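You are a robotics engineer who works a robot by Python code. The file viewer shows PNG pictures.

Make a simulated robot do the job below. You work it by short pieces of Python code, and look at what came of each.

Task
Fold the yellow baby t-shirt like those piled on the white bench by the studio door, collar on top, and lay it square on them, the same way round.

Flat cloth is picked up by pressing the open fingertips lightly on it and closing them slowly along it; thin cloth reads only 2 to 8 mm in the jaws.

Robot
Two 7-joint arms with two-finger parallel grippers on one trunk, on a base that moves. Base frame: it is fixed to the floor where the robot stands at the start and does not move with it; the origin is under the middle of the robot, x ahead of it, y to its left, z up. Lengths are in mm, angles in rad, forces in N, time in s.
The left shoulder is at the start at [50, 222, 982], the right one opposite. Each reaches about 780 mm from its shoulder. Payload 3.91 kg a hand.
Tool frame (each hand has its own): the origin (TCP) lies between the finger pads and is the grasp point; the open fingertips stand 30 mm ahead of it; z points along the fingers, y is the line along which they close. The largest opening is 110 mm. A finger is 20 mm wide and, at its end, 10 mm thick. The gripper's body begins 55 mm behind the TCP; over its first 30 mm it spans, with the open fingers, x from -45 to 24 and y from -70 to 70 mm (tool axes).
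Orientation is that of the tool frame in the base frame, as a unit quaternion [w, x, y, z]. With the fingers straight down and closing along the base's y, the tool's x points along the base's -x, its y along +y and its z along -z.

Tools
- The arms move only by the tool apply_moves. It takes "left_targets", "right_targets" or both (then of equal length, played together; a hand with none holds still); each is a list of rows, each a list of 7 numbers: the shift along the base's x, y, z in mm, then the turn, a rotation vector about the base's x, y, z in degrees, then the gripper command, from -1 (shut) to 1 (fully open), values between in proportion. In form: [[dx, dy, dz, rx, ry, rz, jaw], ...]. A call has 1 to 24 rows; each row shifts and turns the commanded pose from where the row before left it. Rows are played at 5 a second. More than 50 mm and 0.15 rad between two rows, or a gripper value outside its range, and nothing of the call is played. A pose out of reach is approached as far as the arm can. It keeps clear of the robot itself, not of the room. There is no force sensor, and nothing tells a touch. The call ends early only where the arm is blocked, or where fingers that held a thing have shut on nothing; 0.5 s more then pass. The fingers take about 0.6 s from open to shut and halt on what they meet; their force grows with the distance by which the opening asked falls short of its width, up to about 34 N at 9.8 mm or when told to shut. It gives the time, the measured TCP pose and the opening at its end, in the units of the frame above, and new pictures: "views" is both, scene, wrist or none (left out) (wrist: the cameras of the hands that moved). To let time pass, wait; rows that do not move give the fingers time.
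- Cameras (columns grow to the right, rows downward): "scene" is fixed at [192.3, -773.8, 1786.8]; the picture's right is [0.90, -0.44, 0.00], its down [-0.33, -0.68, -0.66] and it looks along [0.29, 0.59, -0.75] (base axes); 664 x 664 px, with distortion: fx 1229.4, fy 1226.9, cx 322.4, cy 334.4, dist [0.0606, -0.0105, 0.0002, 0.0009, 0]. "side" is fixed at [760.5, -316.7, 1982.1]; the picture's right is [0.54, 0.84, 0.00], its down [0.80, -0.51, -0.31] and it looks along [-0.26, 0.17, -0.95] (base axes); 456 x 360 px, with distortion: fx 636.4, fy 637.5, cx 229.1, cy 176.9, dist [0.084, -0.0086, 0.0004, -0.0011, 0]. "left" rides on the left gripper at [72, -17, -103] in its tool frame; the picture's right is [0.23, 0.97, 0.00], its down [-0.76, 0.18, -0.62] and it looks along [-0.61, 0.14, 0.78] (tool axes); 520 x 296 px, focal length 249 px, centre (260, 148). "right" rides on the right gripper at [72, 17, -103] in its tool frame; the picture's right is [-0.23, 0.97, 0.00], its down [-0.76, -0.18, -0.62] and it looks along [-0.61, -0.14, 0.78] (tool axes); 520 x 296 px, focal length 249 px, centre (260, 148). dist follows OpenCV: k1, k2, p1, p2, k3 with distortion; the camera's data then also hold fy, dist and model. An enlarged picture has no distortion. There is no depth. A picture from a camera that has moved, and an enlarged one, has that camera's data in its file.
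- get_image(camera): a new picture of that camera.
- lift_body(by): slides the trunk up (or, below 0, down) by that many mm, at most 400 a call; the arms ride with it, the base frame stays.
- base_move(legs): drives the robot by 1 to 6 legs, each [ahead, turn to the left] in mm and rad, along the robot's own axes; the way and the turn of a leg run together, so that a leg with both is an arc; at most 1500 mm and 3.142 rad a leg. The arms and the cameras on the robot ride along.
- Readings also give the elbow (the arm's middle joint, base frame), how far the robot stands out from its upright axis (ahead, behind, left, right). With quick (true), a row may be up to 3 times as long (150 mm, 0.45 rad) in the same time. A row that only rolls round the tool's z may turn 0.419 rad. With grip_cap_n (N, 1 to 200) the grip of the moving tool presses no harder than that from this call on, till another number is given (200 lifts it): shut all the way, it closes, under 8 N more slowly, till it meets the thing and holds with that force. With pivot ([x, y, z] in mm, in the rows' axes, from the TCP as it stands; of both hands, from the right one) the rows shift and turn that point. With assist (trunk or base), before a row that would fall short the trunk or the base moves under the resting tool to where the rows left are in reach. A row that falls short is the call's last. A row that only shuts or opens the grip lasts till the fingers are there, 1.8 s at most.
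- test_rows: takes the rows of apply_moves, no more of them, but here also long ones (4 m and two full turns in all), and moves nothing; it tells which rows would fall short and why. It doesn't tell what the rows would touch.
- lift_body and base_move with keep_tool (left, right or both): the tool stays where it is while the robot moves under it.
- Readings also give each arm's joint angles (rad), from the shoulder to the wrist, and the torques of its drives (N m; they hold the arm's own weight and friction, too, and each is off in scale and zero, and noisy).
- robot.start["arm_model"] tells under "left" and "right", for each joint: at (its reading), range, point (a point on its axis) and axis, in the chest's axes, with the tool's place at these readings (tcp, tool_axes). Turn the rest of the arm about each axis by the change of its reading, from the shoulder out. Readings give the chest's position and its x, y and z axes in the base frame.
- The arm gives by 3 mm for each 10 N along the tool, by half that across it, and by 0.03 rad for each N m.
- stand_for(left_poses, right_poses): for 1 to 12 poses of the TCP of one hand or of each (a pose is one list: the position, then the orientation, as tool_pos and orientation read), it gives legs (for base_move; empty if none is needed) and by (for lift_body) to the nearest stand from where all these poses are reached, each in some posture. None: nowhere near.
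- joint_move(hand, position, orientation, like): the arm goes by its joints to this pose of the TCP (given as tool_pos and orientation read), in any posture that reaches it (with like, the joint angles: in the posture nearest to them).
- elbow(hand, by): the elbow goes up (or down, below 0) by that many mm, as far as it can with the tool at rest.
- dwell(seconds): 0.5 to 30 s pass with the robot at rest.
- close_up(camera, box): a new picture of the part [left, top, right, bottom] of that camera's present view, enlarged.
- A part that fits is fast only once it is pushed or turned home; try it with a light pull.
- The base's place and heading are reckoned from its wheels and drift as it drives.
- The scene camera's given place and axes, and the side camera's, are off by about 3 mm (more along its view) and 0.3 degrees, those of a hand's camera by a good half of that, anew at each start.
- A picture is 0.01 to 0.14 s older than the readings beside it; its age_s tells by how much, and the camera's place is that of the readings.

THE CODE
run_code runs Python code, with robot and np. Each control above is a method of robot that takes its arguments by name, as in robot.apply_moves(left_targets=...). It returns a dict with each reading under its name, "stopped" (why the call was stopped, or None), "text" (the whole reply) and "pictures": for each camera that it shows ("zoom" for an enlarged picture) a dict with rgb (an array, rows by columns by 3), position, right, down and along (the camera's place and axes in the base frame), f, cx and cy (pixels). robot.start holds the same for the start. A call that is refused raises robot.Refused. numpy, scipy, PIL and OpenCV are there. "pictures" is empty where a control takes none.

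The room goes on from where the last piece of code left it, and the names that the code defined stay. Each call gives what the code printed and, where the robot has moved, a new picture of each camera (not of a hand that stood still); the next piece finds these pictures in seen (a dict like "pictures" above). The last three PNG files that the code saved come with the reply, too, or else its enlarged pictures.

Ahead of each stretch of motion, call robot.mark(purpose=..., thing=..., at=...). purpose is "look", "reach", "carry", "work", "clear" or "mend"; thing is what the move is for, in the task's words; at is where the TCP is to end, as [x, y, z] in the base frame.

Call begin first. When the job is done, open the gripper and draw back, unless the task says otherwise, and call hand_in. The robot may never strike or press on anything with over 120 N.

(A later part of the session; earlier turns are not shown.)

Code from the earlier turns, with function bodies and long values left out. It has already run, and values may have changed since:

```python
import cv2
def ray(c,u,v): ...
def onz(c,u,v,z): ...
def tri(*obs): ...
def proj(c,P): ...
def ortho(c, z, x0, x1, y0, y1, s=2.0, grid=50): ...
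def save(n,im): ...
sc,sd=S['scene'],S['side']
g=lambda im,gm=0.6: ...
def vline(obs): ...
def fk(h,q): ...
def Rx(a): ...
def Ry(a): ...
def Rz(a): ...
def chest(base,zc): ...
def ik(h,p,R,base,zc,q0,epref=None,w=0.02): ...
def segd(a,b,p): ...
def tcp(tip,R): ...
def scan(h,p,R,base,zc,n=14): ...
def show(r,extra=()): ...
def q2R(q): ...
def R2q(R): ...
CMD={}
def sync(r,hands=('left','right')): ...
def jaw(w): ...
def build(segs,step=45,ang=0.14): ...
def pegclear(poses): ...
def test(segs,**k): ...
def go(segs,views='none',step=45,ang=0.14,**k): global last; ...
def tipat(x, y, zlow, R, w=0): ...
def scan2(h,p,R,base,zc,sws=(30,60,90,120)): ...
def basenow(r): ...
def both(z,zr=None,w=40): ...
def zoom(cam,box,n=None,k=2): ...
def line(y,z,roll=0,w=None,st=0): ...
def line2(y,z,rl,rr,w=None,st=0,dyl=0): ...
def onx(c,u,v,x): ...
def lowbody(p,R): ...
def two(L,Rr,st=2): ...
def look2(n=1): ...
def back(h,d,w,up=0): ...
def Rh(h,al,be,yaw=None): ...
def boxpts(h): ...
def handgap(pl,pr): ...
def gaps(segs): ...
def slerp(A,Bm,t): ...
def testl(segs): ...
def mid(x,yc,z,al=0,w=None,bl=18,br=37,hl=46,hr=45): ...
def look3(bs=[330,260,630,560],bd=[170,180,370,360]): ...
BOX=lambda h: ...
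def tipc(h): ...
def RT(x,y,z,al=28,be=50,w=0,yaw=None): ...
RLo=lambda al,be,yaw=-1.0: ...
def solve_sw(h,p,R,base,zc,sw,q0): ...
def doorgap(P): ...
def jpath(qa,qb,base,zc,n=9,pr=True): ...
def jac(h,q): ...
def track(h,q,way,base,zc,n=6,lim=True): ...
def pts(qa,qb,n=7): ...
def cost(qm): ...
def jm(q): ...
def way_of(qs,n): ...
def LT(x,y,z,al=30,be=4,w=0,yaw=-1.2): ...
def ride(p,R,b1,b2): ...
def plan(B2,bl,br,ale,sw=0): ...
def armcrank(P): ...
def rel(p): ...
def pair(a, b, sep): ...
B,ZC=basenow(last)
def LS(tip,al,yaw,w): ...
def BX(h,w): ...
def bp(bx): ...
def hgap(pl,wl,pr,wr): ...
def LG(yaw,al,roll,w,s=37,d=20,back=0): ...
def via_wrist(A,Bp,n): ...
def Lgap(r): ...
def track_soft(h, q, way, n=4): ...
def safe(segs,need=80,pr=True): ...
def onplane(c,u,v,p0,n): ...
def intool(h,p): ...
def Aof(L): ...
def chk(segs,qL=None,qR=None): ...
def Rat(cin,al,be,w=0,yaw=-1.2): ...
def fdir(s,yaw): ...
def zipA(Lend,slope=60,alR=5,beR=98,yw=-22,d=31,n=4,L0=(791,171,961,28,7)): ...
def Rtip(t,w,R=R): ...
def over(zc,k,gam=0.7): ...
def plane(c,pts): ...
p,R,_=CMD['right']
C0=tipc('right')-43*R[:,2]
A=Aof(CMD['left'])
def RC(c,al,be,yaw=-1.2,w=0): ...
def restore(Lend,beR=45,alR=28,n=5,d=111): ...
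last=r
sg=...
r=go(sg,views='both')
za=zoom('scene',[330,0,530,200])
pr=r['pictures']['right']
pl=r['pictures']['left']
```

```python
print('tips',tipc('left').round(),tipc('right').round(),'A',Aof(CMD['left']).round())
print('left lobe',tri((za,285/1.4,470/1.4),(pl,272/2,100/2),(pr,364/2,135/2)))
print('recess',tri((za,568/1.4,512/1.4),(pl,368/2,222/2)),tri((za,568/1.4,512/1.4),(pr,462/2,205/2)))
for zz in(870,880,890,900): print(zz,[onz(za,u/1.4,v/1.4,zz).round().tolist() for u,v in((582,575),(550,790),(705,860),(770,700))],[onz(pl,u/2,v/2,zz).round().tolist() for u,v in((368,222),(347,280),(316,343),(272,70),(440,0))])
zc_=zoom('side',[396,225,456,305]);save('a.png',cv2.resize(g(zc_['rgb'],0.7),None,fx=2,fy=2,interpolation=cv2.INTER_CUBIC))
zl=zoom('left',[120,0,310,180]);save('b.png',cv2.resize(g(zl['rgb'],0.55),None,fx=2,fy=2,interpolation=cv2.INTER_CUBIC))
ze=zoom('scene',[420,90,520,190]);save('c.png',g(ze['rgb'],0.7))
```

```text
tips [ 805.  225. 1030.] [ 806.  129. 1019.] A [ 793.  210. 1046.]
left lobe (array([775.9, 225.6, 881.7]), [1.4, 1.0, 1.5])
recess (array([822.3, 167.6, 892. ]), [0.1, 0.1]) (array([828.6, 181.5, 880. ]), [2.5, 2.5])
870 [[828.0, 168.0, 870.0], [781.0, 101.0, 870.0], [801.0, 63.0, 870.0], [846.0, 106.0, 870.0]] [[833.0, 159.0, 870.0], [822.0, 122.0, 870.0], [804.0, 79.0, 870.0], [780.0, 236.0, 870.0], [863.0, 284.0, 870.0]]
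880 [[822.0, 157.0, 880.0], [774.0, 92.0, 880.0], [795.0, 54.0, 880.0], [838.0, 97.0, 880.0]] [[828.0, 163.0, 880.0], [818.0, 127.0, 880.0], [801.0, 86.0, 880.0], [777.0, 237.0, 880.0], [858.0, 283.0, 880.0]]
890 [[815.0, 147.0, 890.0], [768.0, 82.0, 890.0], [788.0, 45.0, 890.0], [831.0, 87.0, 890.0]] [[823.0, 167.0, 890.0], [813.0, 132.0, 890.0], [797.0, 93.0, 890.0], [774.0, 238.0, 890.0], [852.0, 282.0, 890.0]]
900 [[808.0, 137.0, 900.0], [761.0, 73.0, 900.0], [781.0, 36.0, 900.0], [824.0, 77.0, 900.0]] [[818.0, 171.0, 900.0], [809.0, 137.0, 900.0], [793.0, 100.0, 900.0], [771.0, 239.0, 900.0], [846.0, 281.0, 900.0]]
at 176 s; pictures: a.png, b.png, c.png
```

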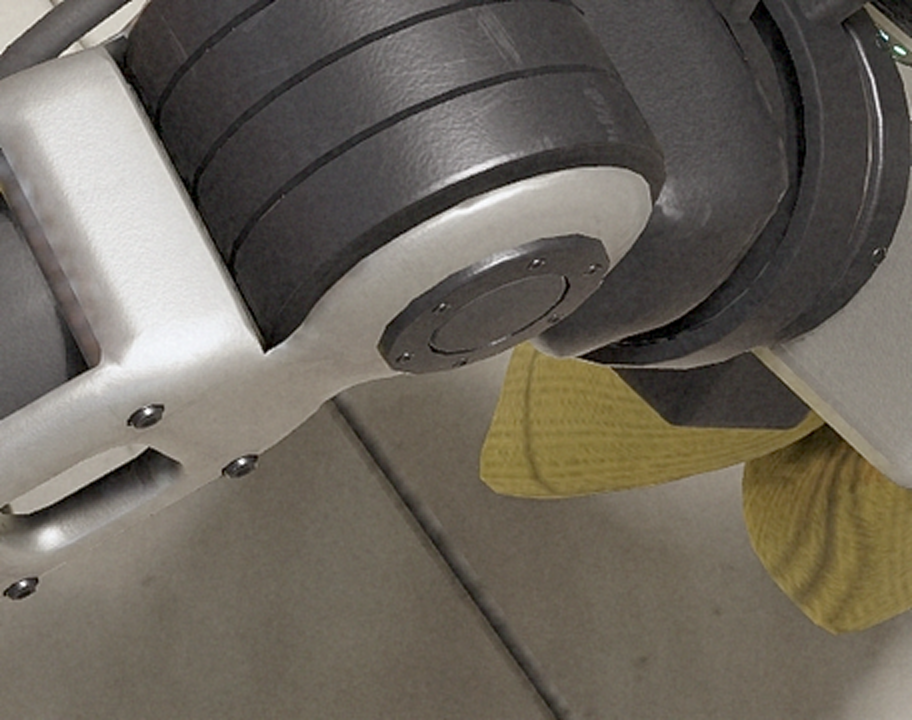

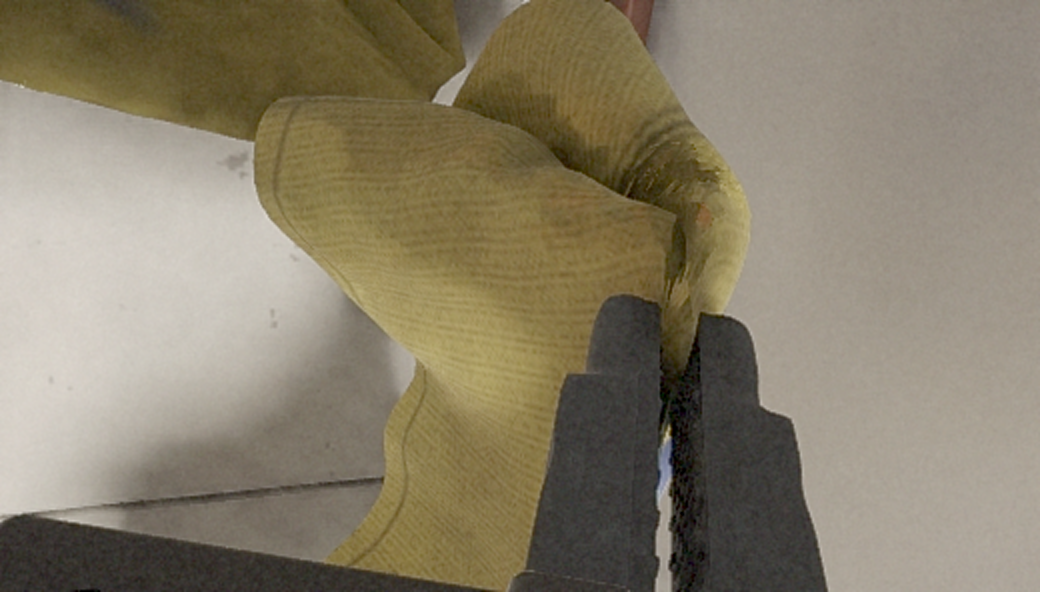

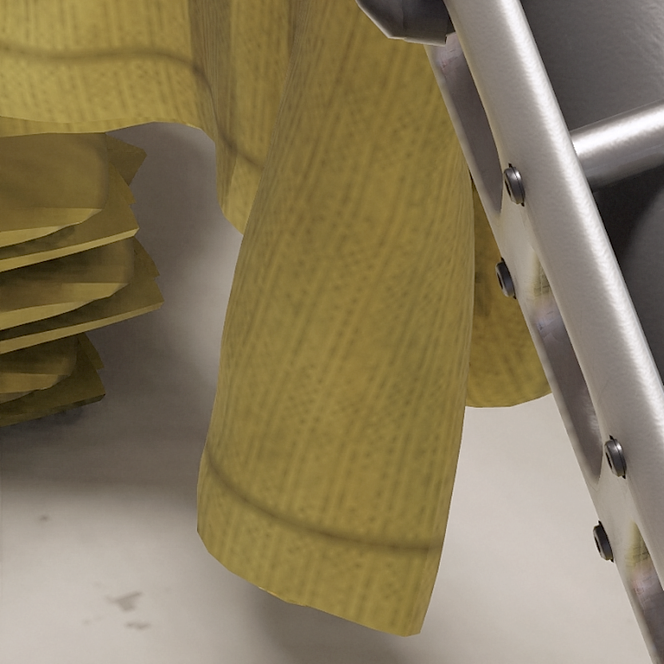

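```python
print('corner',tri((za,705/1.4,860/1.4),(zc_,488/2,490/2)))
print('collar right',tri((za,775/1.4,700/1.4),(zc_,840/2,632/2)),tri((za,775/1.4,700/1.4),(zc_,745/2,500/2)))
def PAIR(x,y,z,alL,beL,alR,beR,d=106,dz=0,dx=0,w=0,yaw=-1.2):
    L=LT(x,y,z,alL,beL,w,yaw);a=Aof(L)
    return {'left':L,'right':RC(a+Rz(yaw)@np.array([dx,-d,dz]),alR,beR,yaw,w)}
for beL in(10,18):
    sg=[(PAIR(815,295,1035,37,beL,30,68),5),(PAIR(835,360,1030,39,beL,32,68),3),(PAIR(810,360,985,35,beL,30,68),3),(PAIR(765,360,935,27,beL,25,68),3),(PAIR(730,360,890,18,beL,20,68),3),(PAIR(705,360,866,12,beL,15,68),3)]
    chk(sg);print()
```

```text
corner (array([788. ,  45.5, 889.7]), [0.2, 0.2])
collar right (array([842.5,  92.4, 879.3]), [4.8, 4.8]) (array([817.9,  75. , 906.9]), [5.0, 5.0])
L [ 1.07  0.06 -0.28  1.21  0.3  -1.57 -1.74] el [ 450.  208. 1046.] door (106, 125) m 0 | R [ 0.96  0.2  -0.8   1.38 -2.23  0.72 -0.67] crank 97 peg 72 m 0 low 993.7 hg (61, 62)
L [ 1.18  0.1  -0.23  0.91  0.36 -1.37 -1.88] el [ 454.  226. 1078.] door (86, 89) m 0 | R [ 1.1  -0.   -0.83  0.97 -2.12  0.59 -0.88] crank 119 peg 128 m 0 low 986.6 hg (61, 62)
L [ 1.07  0.13 -0.24  1.01  0.35 -1.42 -1.88] el [ 438.  228. 1047.] door (79, 83) m 0 | R [ 0.99 -0.   -0.86  1.03 -2.19  0.54 -0.82] crank 133 peg 123 m 0 low 944.1 hg (61, 62)
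L [ 0.95  0.18 -0.26  1.13  0.34 -1.53 -1.88] el [ 416.  231. 1017.] door (69, 74) m 0 | R [ 0.85 -0.02 -0.87  1.11 -2.31  0.51 -0.7 ] crank 167 peg 133 m 0 low 900.1 hg (62, 63)
L [ 0.9   0.21 -0.29  1.13  0.32 -1.61 -1.89] el [ 404.  232. 1004.] door (65, 72) m 0 | R [ 0.75 -0.04 -0.88  1.11 -2.33  0.46 -0.67] crank 199 peg 161 m 0 low 861.2 hg (62, 63)
L [ 0.87  0.22 -0.32  1.12  0.31 -1.66 -1.9 ] el [397. 233. 997.] door (62, 70) m 0 | R [ 0.7  -0.06 -0.88  1.11 -2.32  0.45 -0.64] crank 219 peg 180 m 0 low 843.0 hg (62, 63)

L [ 1.05  0.05 -0.36  1.26  0.17 -1.56 -1.65] el [ 450.  203. 1040.] door (112, 142) m 0 | R [ 0.95  0.21 -0.8   1.39 -2.22  0.72 -0.67] crank 95 peg 68 m 0 low 992.0 hg (60, 52)
L [ 1.14  0.09 -0.3   1.    0.23 -1.36 -1.76] el [ 453.  221. 1066.] door (93, 105) m 0 | R [ 1.09  0.01 -0.83  0.98 -2.12  0.59 -0.88] crank 117 peg 124 m 0 low 984.9 hg (60, 52)
L [ 1.03  0.13 -0.31  1.09  0.23 -1.4  -1.77] el [ 436.  223. 1037.] door (87, 100) m 0 | R [ 0.99  0.01 -0.86  1.04 -2.18  0.54 -0.82] crank 132 peg 120 m 0 low 942.4 hg (60, 53)
L [ 0.92  0.18 -0.33  1.2   0.22 -1.51 -1.78] el [ 412.  227. 1008.] door (77, 93) m 0 | R [ 0.85 -0.01 -0.87  1.12 -2.3   0.51 -0.7 ] crank 166 peg 131 m 0 low 898.2 hg (60, 53)
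L [ 0.86  0.2  -0.37  1.2   0.21 -1.59 -1.8 ] el [399. 228. 995.] door (74, 91) m 0 | R [ 0.75 -0.03 -0.88  1.12 -2.33  0.46 -0.67] crank 199 peg 159 m 0 low 859.2 hg (60, 53)
L [ 0.83  0.22 -0.39  1.21  0.2  -1.65 -1.82] el [391. 229. 988.] door (72, 89) m 0 | R [ 0.69 -0.05 -0.88  1.12 -2.32  0.45 -0.65] crank 219 peg 178 m 0 low 840.9 hg (60, 53)
at 176 s; pictures: none, as the robot has not moved
```

```python
sg=[(PAIR(810,262,1033,36,16,29,54,d=107),3),(PAIR(815,295,1035,37,18,30,68,d=106),4)]
chk(sg)
if safe(sg):
    robot.mark(purpose='carry',thing='yellow baby t-shirt',at=[797,285,1058])
    r=go(sg,views='both');Lgap(last);print(last['right_joint angles'])
    za=zoom('scene',[330,0,530,200]);save('a.png',cv2.resize(g(za['rgb'],0.7),None,fx=1.4,fy=1.4,interpolation=cv2.INTER_CUBIC))
    pr=r['pictures']['right'];pl=r['pictures']['left']
    save('b.png',cv2.resize(g(pr['rgb'],0.7),None,fx=2,fy=2,interpolation=cv2.INTER_CUBIC));save('c.png',cv2.resize(g(pl['rgb'],0.6),None,fx=2,fy=2,interpolation=cv2.INTER_CUBIC))
```

```text
L [ 1.02  0.01 -0.37  1.33  0.17 -1.63 -1.62] el [ 452.  192. 1033.] door (124, 159) m 0 | R [ 0.98  0.26 -0.82  1.54 -2.41  1.02 -0.42] crank 105 peg 98 m 0 low 1004.0 hg (67, 43)
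L [ 1.05  0.05 -0.36  1.26  0.17 -1.56 -1.65] el [ 450.  203. 1040.] door (112, 142) m 0 | R [ 0.95  0.21 -0.8   1.39 -2.22  0.72 -0.67] crank 95 peg 68 m 0 low 992.0 hg (60, 52)
door [(124, 159), (112, 142)] j6 [-1.63, -1.56] miss 0 every row is in reach peg {'left': 290, 'right': 68}
t 177.7 stopped None
  left [797.7, 285.1, 1057.7] err [ 0.1 -1.  -0.1] rot [-0.   0.1 -0. ] w 4.8 elbow [450.0, 203.0, 1041.0] tq [9.5, 1.35, 1.33, 3.81, -0.44, 0.75, -0.04]
  right [803.9, 185.5, 1045.1] err [ 0.1  0.9 -0.7] rot [-0.6 -0.2  0. ] w 6.8 elbow [671.0, -246.0, 1015.0] tq [15.5, -1.3, 5.51, 4.66, 0.16, -1.17, -0.08]
  L [1.049, 0.049, -0.365, 1.26, 0.176, -1.562, -1.646] door (112, 142)
[0.96, 0.211, -0.806, 1.384, -2.225, 0.719, -0.665]
at 178 s; pictures: scene, right, left, side, a.png, b.png, c.png
```

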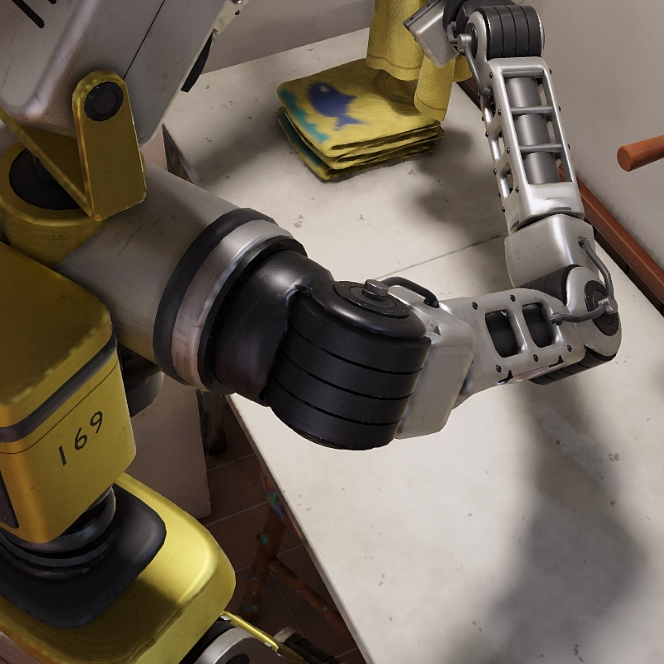

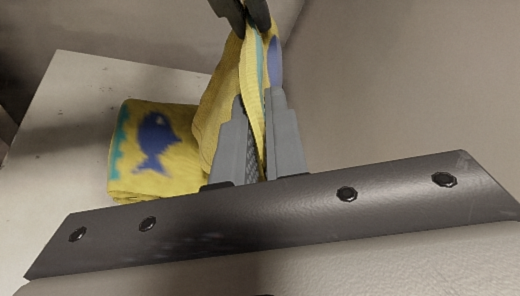

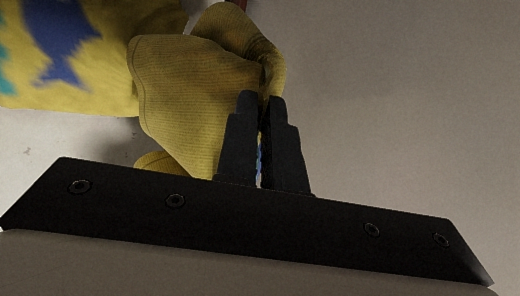

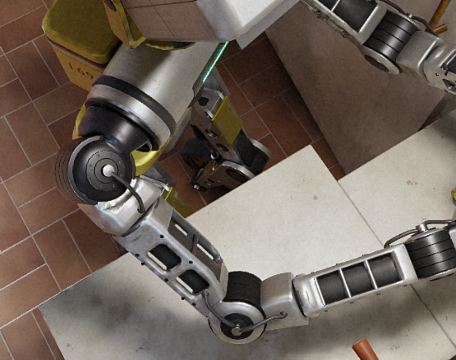

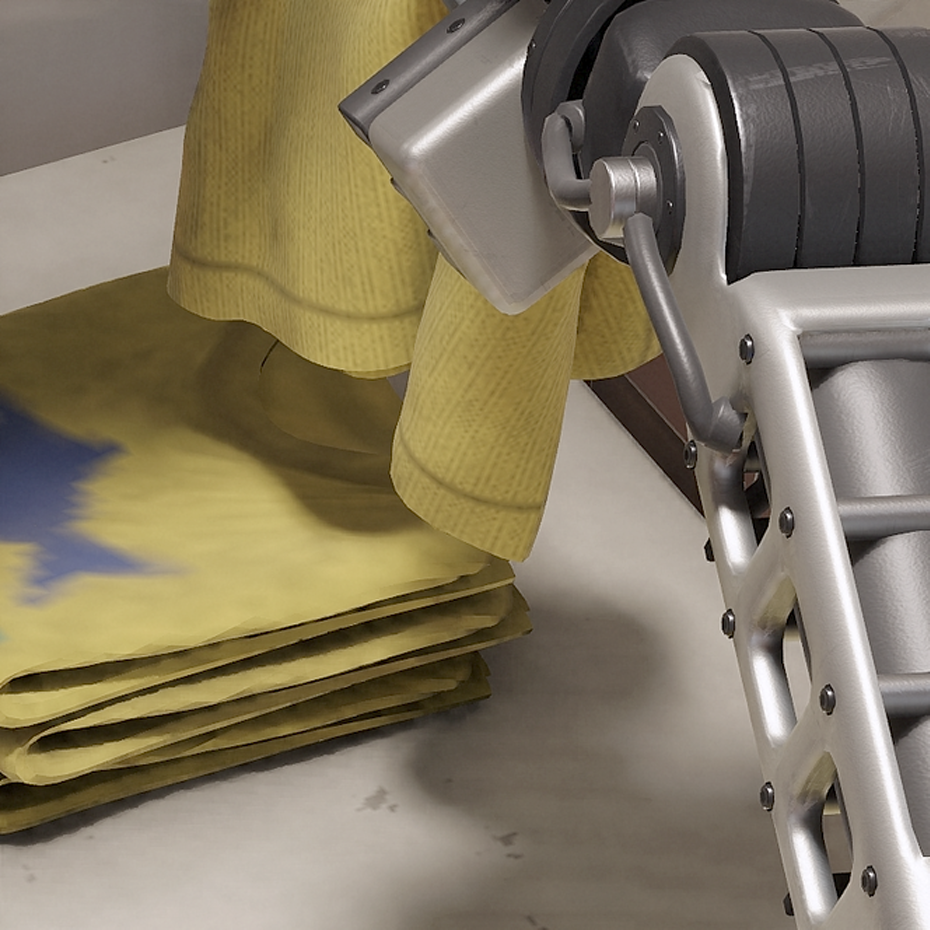

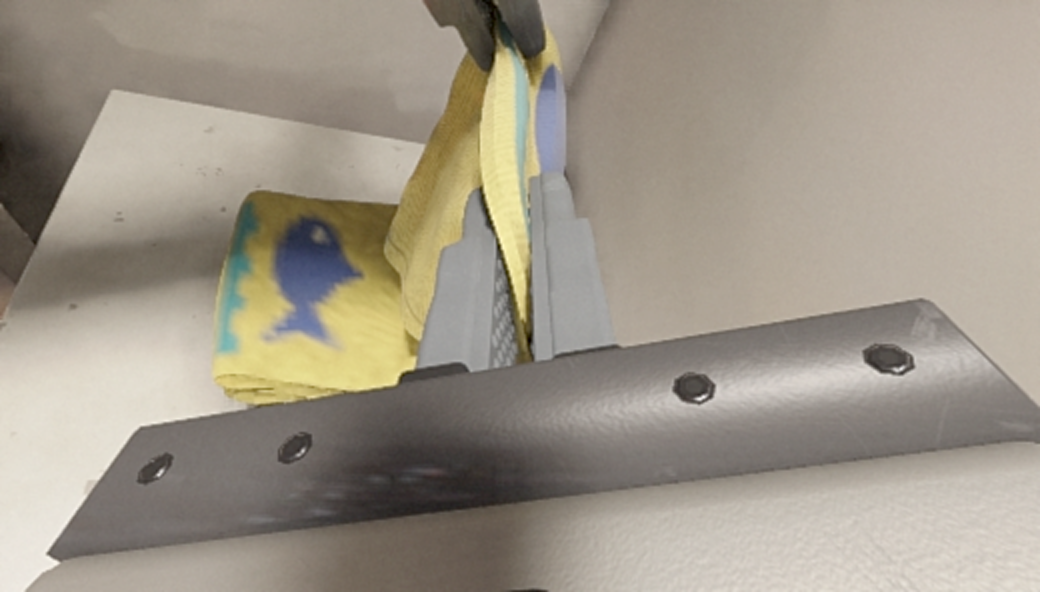

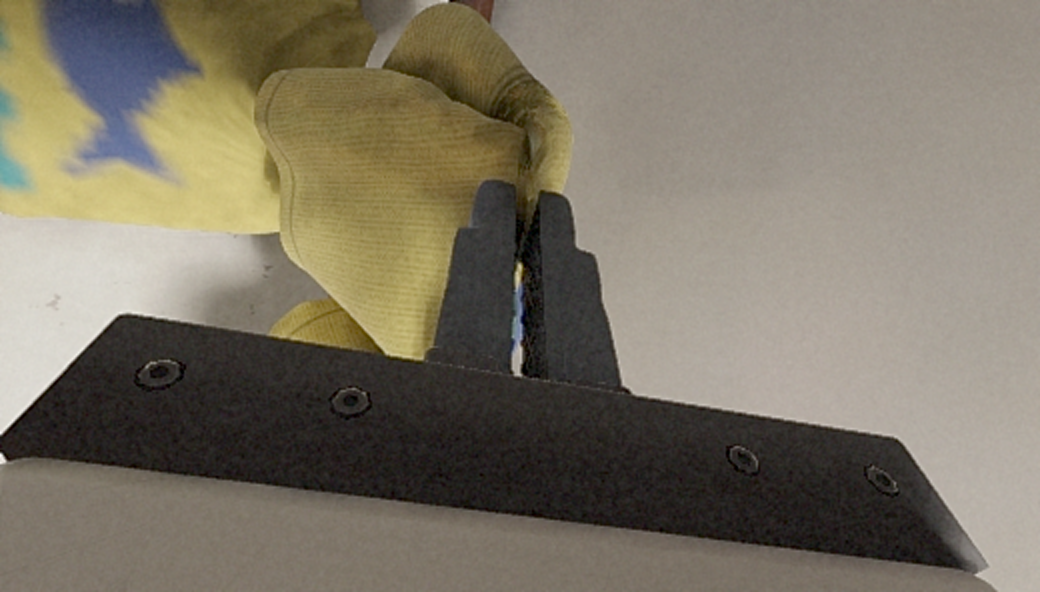

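```python
zc_=zoom('side',[406,190,456,290]);save('a.png',cv2.resize(g(zc_['rgb'],0.7),None,fx=2,fy=2,interpolation=cv2.INTER_CUBIC))
ze=zoom('scene',[385,40,485,140]);save('b.png',g(ze['rgb'],0.7))
print('tips',tipc('left').round(),tipc('right').round(),'A',Aof(CMD['left']).round())
print('left lobe',tri((za,168/1.4,290/1.4),(pl,255/2,115/2),(pr,385/2,245/2)))
print('mid lobe',tri((za,330/1.4,367/1.4),(pl,290/2,255/2)))
print('right lobe',tri((za,392/1.4,470/1.4),(pl,275/2,325/2)))
for zz in(875,885,895): print(zz,[onz(za,u/1.4,v/1.4,zz).round().tolist() for u,v in((395,485),(440,530),(527,560),(620,375))])
save('c.png',np.hstack([ortho(sc,774.5,450,940,-520,70,s=1.0,grid=50),ortho(sd,774.5,450,940,-520,70,s=1.0,grid=50)]))
```

```text
tips [ 815.  295. 1035.] [ 810.  212. 1036.] A [ 803.  279. 1050.]
left lobe (array([780.2, 298.2, 888.7]), [2.4, 1.4, 3.2])
mid lobe (array([792.5, 234.4, 901.2]), [1.0, 1.0])
right lobe (array([788. , 194.8, 898.1]), [0.5, 0.5])
875 [[801.0, 214.0, 875.0], [802.0, 194.0, 875.0], [816.0, 174.0, 875.0], [874.0, 228.0, 875.0]]
885 [[794.0, 203.0, 885.0], [795.0, 183.0, 885.0], [809.0, 163.0, 885.0], [867.0, 217.0, 885.0]]
895 [[787.0, 193.0, 895.0], [789.0, 172.0, 895.0], [802.0, 153.0, 895.0], [860.0, 206.0, 895.0]]
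at 178 s; pictures: a.png, b.png, c.png
```

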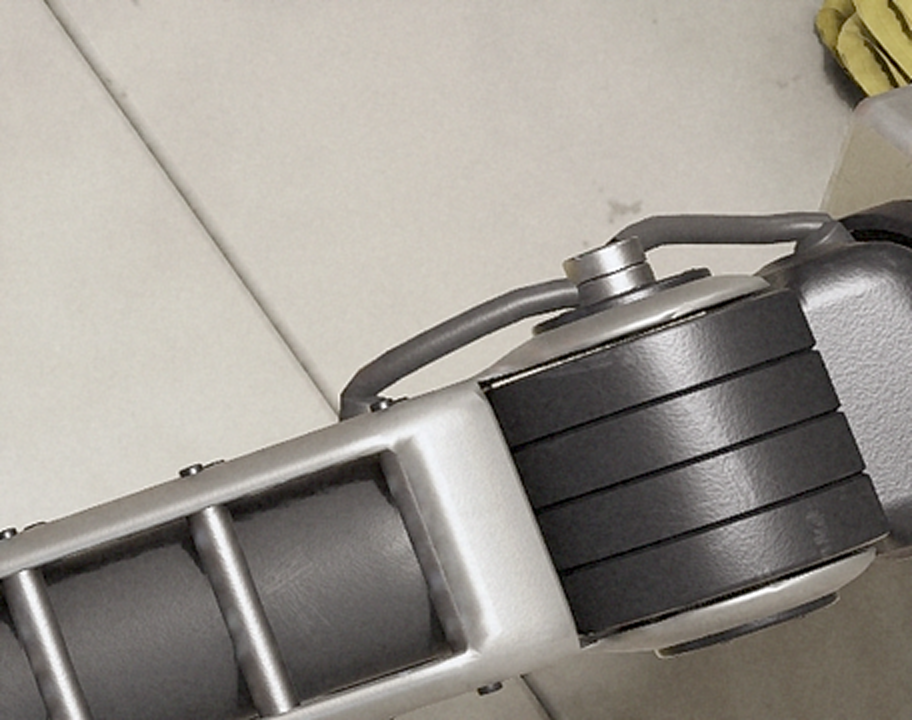

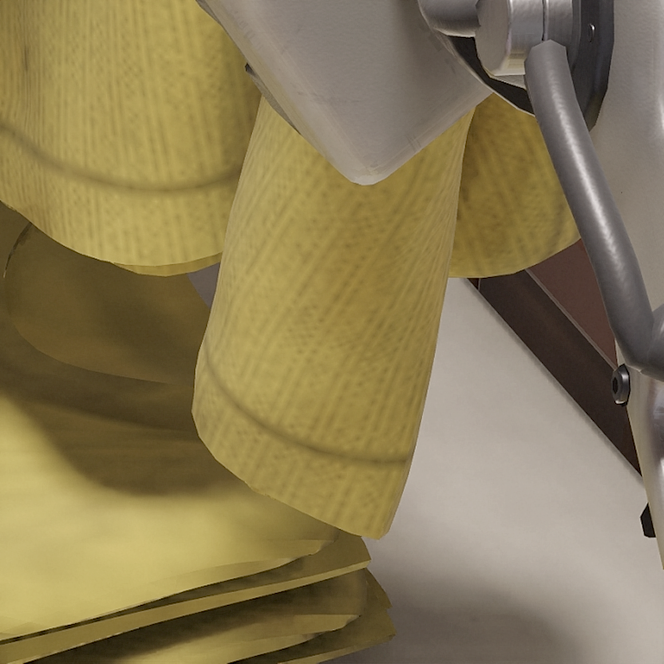

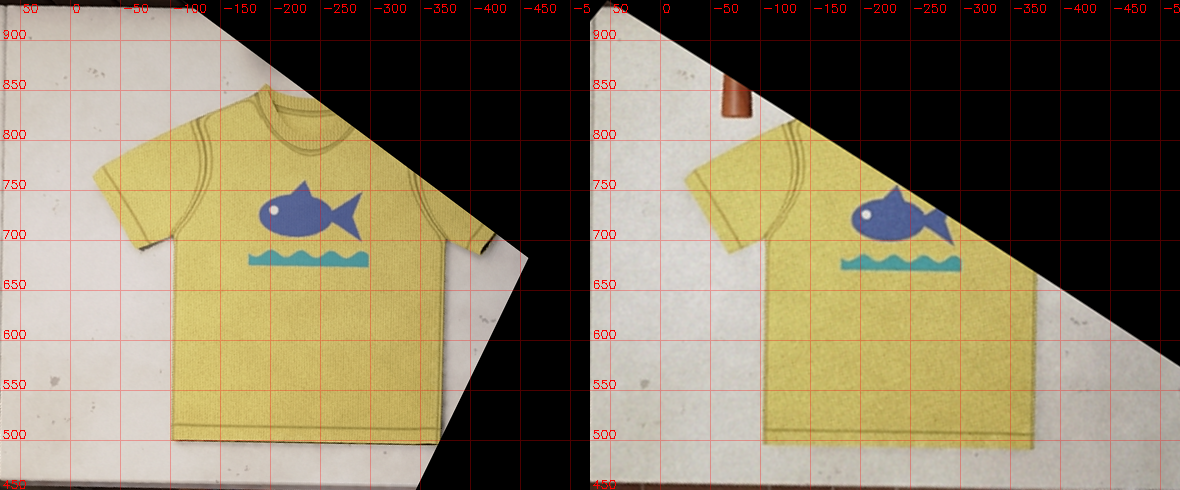

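```python
im1=ortho(pr,843,640,900,180,420,s=2.5,grid=25);im2=ortho(pl,843,640,900,180,420,s=2.5,grid=25);im3=ortho(sc,838.5,640,900,180,420,s=2.5,grid=25)
save('a.png',g(np.hstack([im1,im2,im3]),0.75))
for sw in(-20,-10,0,10,20):
    q,err,P,_=solve_sw('left',*CMD['left'][:2],B,ZC,sw,last['left_joint angles']);print(sw,q.round(2),P[3].round(),doorgap(P))
    if sw==0: q0L=q
for beL in(18,25):
    sg=[(PAIR(842,392,1030,40,beL,32,70,dz=-12,d=105),5),(PAIR(842,392,1012,40,beL,32,70,dz=-25,d=103),3),(PAIR(838,360,1003,39,beL,30,62,dz=-20,d=104),3),(PAIR(820,360,975,35,beL,30,55,dz=-8),3),(PAIR(775,360,930,27,beL,25,50),3),(PAIR(735,360,890,18,beL,20,48),3),(PAIR(705,360,866,12,beL,15,48),3)]
    chk(sg,qL=q0L);print()
```

```text
-20 [ 1.02 -0.34  0.2   1.26 -0.37 -1.52 -2.05] [ 484.  104. 1041.] (201, 186)
-10 [ 1.   -0.24  0.05  1.26 -0.23 -1.55 -1.95] [ 476.  129. 1034.] (182, 178)
0 [ 1.01 -0.14 -0.09  1.26 -0.09 -1.57 -1.85] [ 467.  154. 1031.] (159, 168)
10 [ 1.02 -0.04 -0.23  1.26  0.05 -1.57 -1.74] [ 458.  180. 1034.] (135, 155)
20 [ 1.05  0.06 -0.37  1.26  0.18 -1.56 -1.64] [ 449.  205. 1041.] (110, 140)
L [ 1.19 -0.01  0.01  0.83  0.01 -1.27 -1.97] el [ 470.  201. 1081.] door (113, 105) m 0 | R [ 1.16 -0.14 -0.81  0.66 -1.86  0.49 -1.22] crank 141 peg 153 m 0 low 971.1 hg (61, 58)
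L [ 1.16 -0.01  0.01  0.84  0.01 -1.24 -1.97] el [ 467.  199. 1071.] door (113, 105) m 0 | R [ 1.14 -0.18 -0.76  0.56 -1.75  0.45 -1.41] crank 149 peg 154 m 0 low 940.1 hg (63, 67)
L [ 1.08 -0.06 -0.02  0.98 -0.02 -1.32 -1.92] el [ 466.  182. 1049.] door (129, 126) m 0 | R [ 1.09 -0.01 -0.93  0.89 -2.16  0.56 -0.78] crank 123 peg 129 m 0 low 944.8 hg (65, 56)
L [ 1.02 -0.05 -0.03  1.02 -0.04 -1.36 -1.93] el [ 458.  182. 1034.] door (126, 124) m 0 | R [ 1.08 -0.02 -0.97  0.97 -2.4   0.67 -0.52] crank 135 peg 139 m 0 low 935.8 hg (68, 41)
L [ 0.9  -0.02 -0.05  1.14 -0.06 -1.49 -1.97] el [ 438.  181. 1004.] door (119, 116) m 0 | R [ 1.   -0.04 -1.    1.06 -2.54  0.79 -0.33] crank 159 peg 152 m 0 low 910.0 hg (68, 29)
L [ 0.83  0.01 -0.08  1.17 -0.08 -1.59 -2.  ] el [423. 182. 986.] door (113, 111) m 0 | R [ 0.91 -0.07 -1.02  1.09 -2.59  0.81 -0.24] crank 184 peg 167 m 0 low 878.6 hg (70, 24)
L [ 0.78  0.03 -0.09  1.21 -0.1  -1.66 -2.02] el [411. 182. 974.] door (108, 107) m 0 | R [ 0.85 -0.08 -1.02  1.11 -2.59  0.81 -0.2 ] crank 201 peg 179 m 0 low 860.8 hg (69, 24)

L [ 1.15 -0.04 -0.05  0.89 -0.1  -1.25 -1.87] el [ 470.  192. 1069.] door (123, 121) m 0 | R [ 1.16 -0.13 -0.81  0.67 -1.85  0.49 -1.22] crank 139 peg 151 m 0 low 969.4 hg (60, 50)
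L [ 1.12 -0.04 -0.05  0.89 -0.1  -1.22 -1.86] el [ 467.  190. 1060.] door (123, 121) m 0 | R [ 1.13 -0.18 -0.76  0.56 -1.75  0.45 -1.42] crank 147 peg 152 m 0 low 938.4 hg (63, 56)
L [ 1.04 -0.08 -0.08  1.01 -0.14 -1.29 -1.82] el [ 465.  174. 1040.] door (138, 143) m 0 | R [ 1.09 -0.01 -0.93  0.9  -2.16  0.56 -0.78] crank 121 peg 126 m 0 low 943.1 hg (65, 39)
L [ 0.99 -0.06 -0.1   1.06 -0.15 -1.34 -1.84] el [ 456.  174. 1025.] door (136, 140) m 0 | R [ 1.07 -0.01 -0.97  0.98 -2.4   0.67 -0.53] crank 133 peg 136 m 0 low 934.1 hg (67, 23)
L [ 0.87 -0.03 -0.11  1.18 -0.17 -1.46 -1.89] el [435. 173. 995.] door (129, 133) m 0 | R [ 0.99 -0.04 -1.    1.07 -2.54  0.79 -0.34] crank 158 peg 150 m 0 low 908.0 hg (68, 10)
L [ 0.79 -0.   -0.14  1.22 -0.19 -1.56 -1.93] el [418. 174. 977.] door (123, 129) m 0 | R [ 0.91 -0.06 -1.02  1.1  -2.59  0.81 -0.25] crank 184 peg 165 m 0 low 876.5 hg (69, 6)
L [ 0.74  0.02 -0.16  1.25 -0.2  -1.62 -1.96] el [406. 174. 965.] door (119, 125) m 0 | R [ 0.84 -0.08 -1.02  1.12 -2.59  0.81 -0.21] crank 201 peg 178 m 0 low 858.7 hg (69, 6)
at 178 s; pictures: a.png
```

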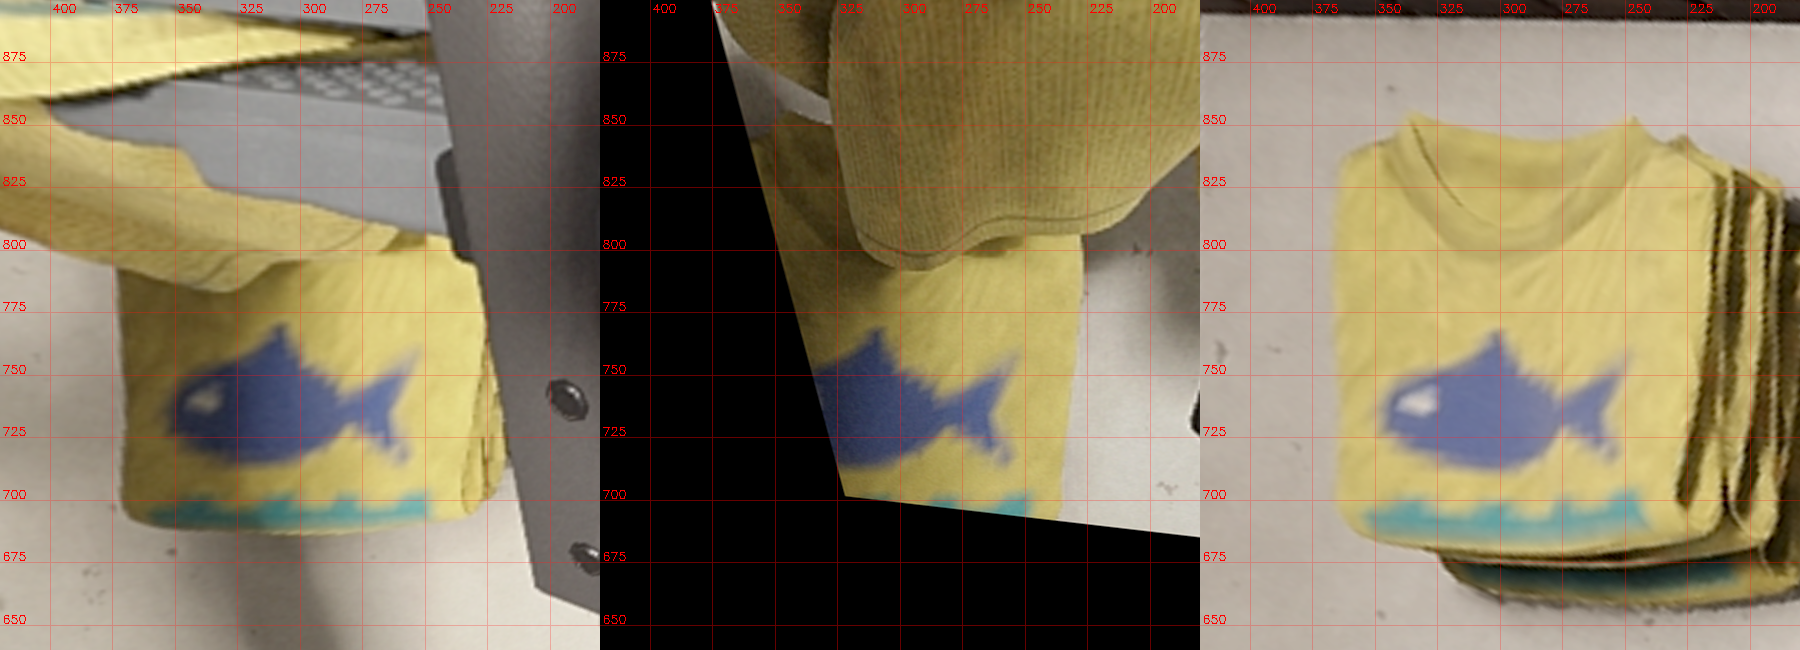

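```python
r=robot.elbow(hand='left',by=-14);last=r
print(r['stopped'],r['left_elbow'],r['left_tool_pos'],r['left_grip_width']);Lgap(r)
def PAIR(x,y,z,alL,beL,alR,beR,d=106,dz=0,dx=0,w=0,yaw=-1.2,ywR=None,ywL=None):
    L=LT(x,y,z,alL,beL,w,yaw if ywL is None else ywL);a=Aof(L)
    return {'left':L,'right':RC(a+Rz(yaw)@np.array([dx,-d,dz]),alR,beR,yaw if ywR is None else ywR,w)}
sg=[(PAIR(850,325,1030,41,18,32,70,d=105,ywR=-12,dx=-2),3),(PAIR(868,365,1015,44,18,34,72,d=103,ywR=-22,dx=-5),4)]
sg2=[(PAIR(858,365,992,42,18,32,72,d=103,ywR=-22,dx=-5),3),(PAIR(830,365,960,36,18,30,68,d=103,ywR=-18,dx=-3),3),(PAIR(780,365,920,27,18,25,60,ywR=-10),3),(PAIR(735,365,885,18,16,20,52),3),(PAIR(705,365,866,12,14,15,50),3)]
chk(sg+sg2);print(safe(sg))
```

```text
None [450.0, 203.0, 1041.0] [797.5, 285.1, 1057.5] 4.8
  L [1.049, 0.049, -0.365, 1.26, 0.176, -1.562, -1.646] door (112, 142)
L [ 1.12  0.04 -0.34  1.04  0.19 -1.35 -1.69] el [ 459.  206. 1059.] door (110, 130) m 0 | R [ 0.98  0.08 -0.78  1.2  -2.51  0.62 -0.52] crank 113 peg 93 m 0 low 982.9 hg (59, 50)
L [ 1.18  0.06 -0.31  0.82  0.23 -1.14 -1.76] el [ 461.  213. 1075.] door (102, 111) m 0 | R [ 1.16  0.12 -1.08  1.   -2.79  0.51  0.06] crank 96 peg 134 m 68 low 964.1 hg (58, 44)
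L [ 1.13  0.07 -0.31  0.86  0.23 -1.16 -1.76] el [ 455.  214. 1061.] door (99, 109) m 0 | R [ 0.83 -0.04 -0.6   1.24 -2.84  0.64 -0.39] crank 146 peg 133 m 52 low 943.0 hg (57, 45)
L [ 1.06  0.1  -0.33  0.94  0.22 -1.26 -1.77] el [ 443.  217. 1042.] door (93, 103) m 0 | R [ 0.97 -0.04 -0.93  0.98 -2.86  0.5  -0.1 ] crank 152 peg 139 m 18 low 917.2 hg (58, 43)
L [ 0.95  0.16 -0.35  1.08  0.22 -1.43 -1.79] el [ 420.  224. 1015.] door (81, 94) m 0 | R [ 0.93 -0.04 -1.    1.06 -2.73  0.6  -0.14] crank 171 peg 149 m 0 low 890.4 hg (64, 41)
L [ 0.89  0.2  -0.36  1.14  0.25 -1.56 -1.83] el [ 403.  230. 1001.] door (71, 84) m 0 | R [ 0.92 -0.05 -1.07  1.07 -2.54  0.69 -0.24] crank 181 peg 166 m 0 low 870.1 hg (67, 37)
L [ 0.85  0.23 -0.36  1.15  0.27 -1.64 -1.86] el [393. 234. 995.] door (63, 76) m 0 | R [ 0.88 -0.08 -1.07  1.09 -2.55  0.74 -0.18] crank 197 peg 182 m 0 low 859.9 hg (68, 38)
door [(110, 130), (102, 111)] j6 [-1.35, -1.14] miss 0 every row is in reach peg {'left': 343, 'right': 76}
True
at 179 s; pictures: scene, side
```

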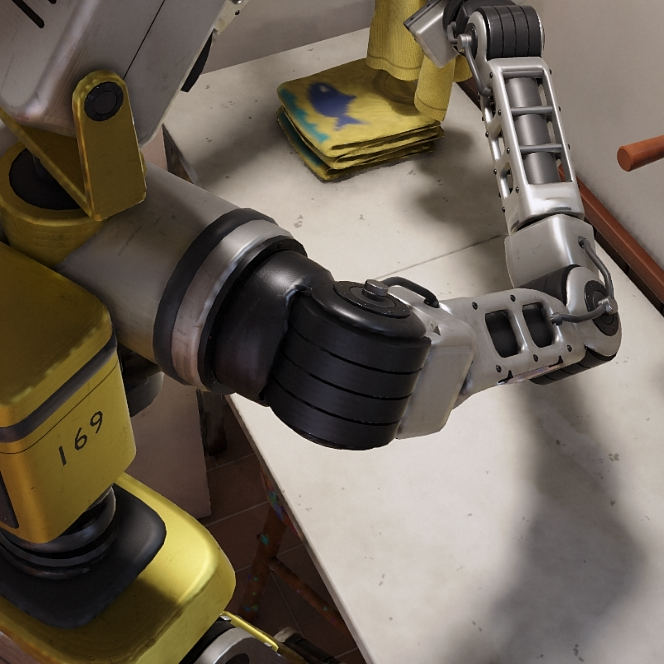

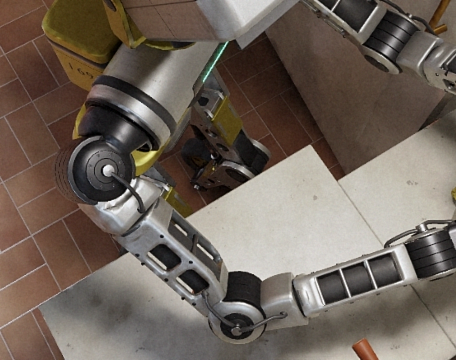

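```python
print(r['text'][:600])
for aR,yw_,bR in((22,-18,70),(15,-18,66),(22,-12,72)):
    sg=[(PAIR(850,325,1030,41,20,26,70,d=105,ywR=yw_/2,dx=-2),3),(PAIR(868,365,1015,44,22,aR,bR,d=103,ywR=yw_,dx=-5),4)]
    sg2=[(PAIR(858,365,992,42,22,aR,bR,d=103,ywR=yw_,dx=-5),3),(PAIR(830,365,960,36,24,aR,68,d=103,ywR=yw_,dx=-3),3),(PAIR(780,365,920,27,26,20,64,ywR=yw_/2),3),(PAIR(735,365,885,16,26,16,62),3),(PAIR(705,365,866,8,26,12,60),3)]
    chk(sg+sg2);print()
```

```text
time: 178.9
left_tool_pos: [797.5, 285.1, 1057.5]
left_orientation: [0.12, 0.635, 0.691, 0.325]
left_grip_width: 4.8
left_joint angles: [1.049, 0.049, -0.365, 1.26, 0.176, -1.562, -1.646]
left_joint torques: [10.12, 0.44, 1.26, 3.46, -0.39, 0.71, -0.11]
left_elbow: [450.0, 203.0, 1041.0]
right_tool_pos: [804.2, 186.1, 1046.2]
right_orientation: [-0.224, 0.472, 0.663, 0.536]
right_grip_width: 6.8
right_joint angles: [0.956, 0.209, -0.803, 1.382, -2.224, 0.71, -0.663]
right_joint torques: [15.6, -1.12, 5.6, 4.6, 0.13, -1.08, -0.06]
right_elbow: [670.0, -246.0, 1015.0]
trunk travel left (down, up
L [ 1.11  0.04 -0.36  1.05  0.16 -1.35 -1.66] el [ 459.  204. 1058.] door (112, 134) m 0 | R [ 1.    0.09 -0.78  1.16 -2.3   0.63 -0.6 ] crank 103 peg 89 m 0 low 987.5 hg (57, 46)
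L [ 1.16  0.05 -0.34  0.85  0.16 -1.14 -1.69] el [ 461.  210. 1070.] door (106, 119) m 0 | R [ 1.06 -0.1  -0.73  0.87 -2.55  0.53 -0.41] crank 140 peg 126 m 0 low 975.2 hg (55, 40)
L [ 1.11  0.06 -0.35  0.88  0.15 -1.16 -1.69] el [ 455.  210. 1057.] door (104, 117) m 0 | R [ 1.   -0.1  -0.74  0.89 -2.6   0.5  -0.39] crank 147 peg 125 m 0 low 952.6 hg (55, 40)
L [ 1.03  0.09 -0.38  0.97  0.11 -1.26 -1.68] el [ 442.  212. 1036.] door (100, 116) m 0 | R [ 0.91 -0.12 -0.73  0.96 -2.75  0.53 -0.3 ] crank 168 peg 133 m 0 low 923.0 hg (56, 32)
L [ 0.92  0.15 -0.42  1.13  0.08 -1.42 -1.69] el [ 419.  217. 1007.] door (91, 112) m 0 | R [ 0.84 -0.07 -0.83  1.05 -2.57  0.56 -0.41] crank 178 peg 140 m 0 low 889.5 hg (60, 29)
L [ 0.87  0.18 -0.45  1.17  0.08 -1.56 -1.74] el [405. 221. 996.] door (85, 109) m 0 | R [ 0.8  -0.05 -0.9   1.06 -2.36  0.56 -0.54] crank 191 peg 158 m 0 low 861.8 hg (61, 31)
L [ 0.85  0.2  -0.48  1.17  0.08 -1.66 -1.78] el [399. 223. 991.] door (83, 107) m 0 | R [ 0.75 -0.07 -0.9   1.1  -2.44  0.6  -0.44] crank 212 peg 175 m 0 low 849.8 hg (62, 26)

L [ 1.11  0.04 -0.36  1.05  0.16 -1.35 -1.66] el [ 459.  204. 1058.] door (112, 134) m 0 | R [ 1.    0.09 -0.78  1.16 -2.3   0.63 -0.6 ] crank 103 peg 89 m 0 low 987.5 hg (57, 46)
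L [ 1.16  0.05 -0.34  0.85  0.16 -1.14 -1.69] el [ 461.  210. 1070.] door (106, 119) m 0 | R [ 1.1  -0.11 -0.72  0.84 -2.49  0.62 -0.34] crank 140 peg 130 m 0 low 986.1 hg (55, 37)
L [ 1.11  0.06 -0.35  0.88  0.15 -1.16 -1.69] el [ 455.  210. 1057.] door (104, 117) m 0 | R [ 1.04 -0.11 -0.73  0.86 -2.53  0.6  -0.32] crank 145 peg 127 m 0 low 963.5 hg (56, 38)
L [ 1.03  0.09 -0.38  0.97  0.11 -1.26 -1.68] el [ 442.  212. 1036.] door (100, 116) m 0 | R [ 0.93 -0.11 -0.74  0.94 -2.63  0.53 -0.27] crank 161 peg 131 m 0 low 930.2 hg (55, 37)
L [ 0.92  0.15 -0.42  1.13  0.08 -1.42 -1.69] el [ 419.  217. 1007.] door (91, 112) m 0 | R [ 0.85 -0.06 -0.85  1.05 -2.57  0.55 -0.38] crank 176 peg 140 m 0 low 889.5 hg (60, 29)
L [ 0.87  0.18 -0.45  1.17  0.08 -1.56 -1.74] el [405. 221. 996.] door (85, 109) m 0 | R [ 0.82 -0.04 -0.93  1.06 -2.35  0.55 -0.52] crank 189 peg 158 m 0 low 861.8 hg (61, 31)
L [ 0.85  0.2  -0.48  1.17  0.08 -1.66 -1.78] el [399. 223. 991.] door (83, 107) m 0 | R [ 0.76 -0.06 -0.93  1.1  -2.43  0.59 -0.42] crank 209 peg 175 m 0 low 849.8 hg (62, 26)

L [ 1.11  0.04 -0.36  1.05  0.16 -1.35 -1.66] el [ 459.  204. 1058.] door (112, 134) m 0 | R [ 1.02  0.1  -0.79  1.13 -2.17  0.62 -0.72] crank 97 peg 88 m 0 low 987.5 hg (57, 45)
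L [ 1.16  0.05 -0.34  0.85  0.16 -1.14 -1.69] el [ 461.  210. 1070.] door (106, 119) m 0 | R [ 1.09 -0.07 -0.77  0.82 -2.18  0.48 -0.73] crank 126 peg 122 m 0 low 973.4 hg (53, 38)
L [ 1.11  0.06 -0.35  0.88  0.15 -1.16 -1.69] el [ 455.  210. 1057.] door (104, 117) m 0 | R [ 1.04 -0.07 -0.78  0.84 -2.2   0.44 -0.72] crank 132 peg 121 m 0 low 950.8 hg (53, 39)
L [ 1.03  0.09 -0.38  0.97  0.11 -1.26 -1.68] el [ 442.  212. 1036.] door (100, 116) m 0 | R [ 0.95 -0.08 -0.79  0.92 -2.45  0.5  -0.52] crank 152 peg 126 m 0 low 923.0 hg (55, 37)
L [ 0.92  0.15 -0.42  1.13  0.08 -1.42 -1.69] el [ 419.  217. 1007.] door (91, 112) m 0 | R [ 0.86 -0.06 -0.83  1.03 -2.44  0.55 -0.53] crank 172 peg 137 m 0 low 889.5 hg (59, 32)
L [ 0.87  0.18 -0.45  1.17  0.08 -1.56 -1.74] el [405. 221. 996.] door (85, 109) m 0 | R [ 0.79 -0.06 -0.88  1.06 -2.37  0.57 -0.56] crank 193 peg 158 m 0 low 861.8 hg (61, 31)
L [ 0.85  0.2  -0.48  1.17  0.08 -1.66 -1.78] el [399. 223. 991.] door (83, 107) m 0 | R [ 0.73 -0.08 -0.88  1.1  -2.45  0.61 -0.47] crank 214 peg 175 m 0 low 849.8 hg (62, 26)
at 179 s; pictures: none, as the robot has not moved
```

```python
sg=[(PAIR(850,322,1032,41,18,25,69,d=105,ywR=-9,dx=-2),4),(PAIR(868,365,1020,44,18,18,70,d=103,ywR=-18,dx=-5),5)]
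chk(sg)
if safe(sg):
    robot.mark(purpose='carry',thing='yellow baby t-shirt',at=[848,356,1040])
    r=go(sg,views='both');Lgap(last);print(last['right_joint angles'])
    za=zoom('scene',[330,0,500,170]);save('a.png',cv2.resize(g(za['rgb'],0.7),None,fx=1.4,fy=1.4,interpolation=cv2.INTER_CUBIC))
    pr=r['pictures']['right'];pl=r['pictures']['left']
    save('b.png',cv2.resize(g(pr['rgb'],0.7),None,fx=2,fy=2,interpolation=cv2.INTER_CUBIC));save('c.png',cv2.resize(g(pl['rgb'],0.6),None,fx=2,fy=2,interpolation=cv2.INTER_CUBIC))
```

```text
L [ 1.12  0.04 -0.34  1.04  0.19 -1.36 -1.68] el [ 459.  205. 1059.] door (111, 132) m 0 | R [ 1.01  0.09 -0.77  1.17 -2.31  0.66 -0.57] crank 103 peg 90 m 0 low 991.7 hg (58, 48)
L [ 1.18  0.06 -0.3   0.82  0.23 -1.15 -1.76] el [ 462.  214. 1077.] door (102, 111) m 0 | R [ 1.07 -0.1  -0.72  0.87 -2.49  0.55 -0.39] crank 138 peg 127 m 0 low 985.0 hg (55, 44)
door [(111, 132), (102, 111)] j6 [-1.36, -1.15] miss 0 every row is in reach peg {'left': 340, 'right': 73}
t 181.2 stopped None
  left [848.1, 355.6, 1039.9] err [ 0.1 -0.5 -0.6] rot [-0.   0.1 -0.3] w 4.8 elbow [460.9, 214.0, 1078.0] tq [10.84, 1.82, 0.9, 4.21, -0.31, 0.72, -0.01]
  right [852.4, 257.4, 1030.4] err [-0.1  0.4  1.1] rot [-0.2 -0.  -0. ] w 6.8 elbow [643.0, -157.0, 1046.0] tq [17.19, -2.59, 3.58, 4.97, 0.05, -1.16, 0.01]
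  L [1.185, 0.061, -0.312, 0.815, 0.246, -1.148, -1.763] door (101, 110)
[1.075, -0.101, -0.728, 0.864, -2.496, 0.552, -0.384]
at 182 s; pictures: scene, right, left, side, a.png, b.png, c.png
```

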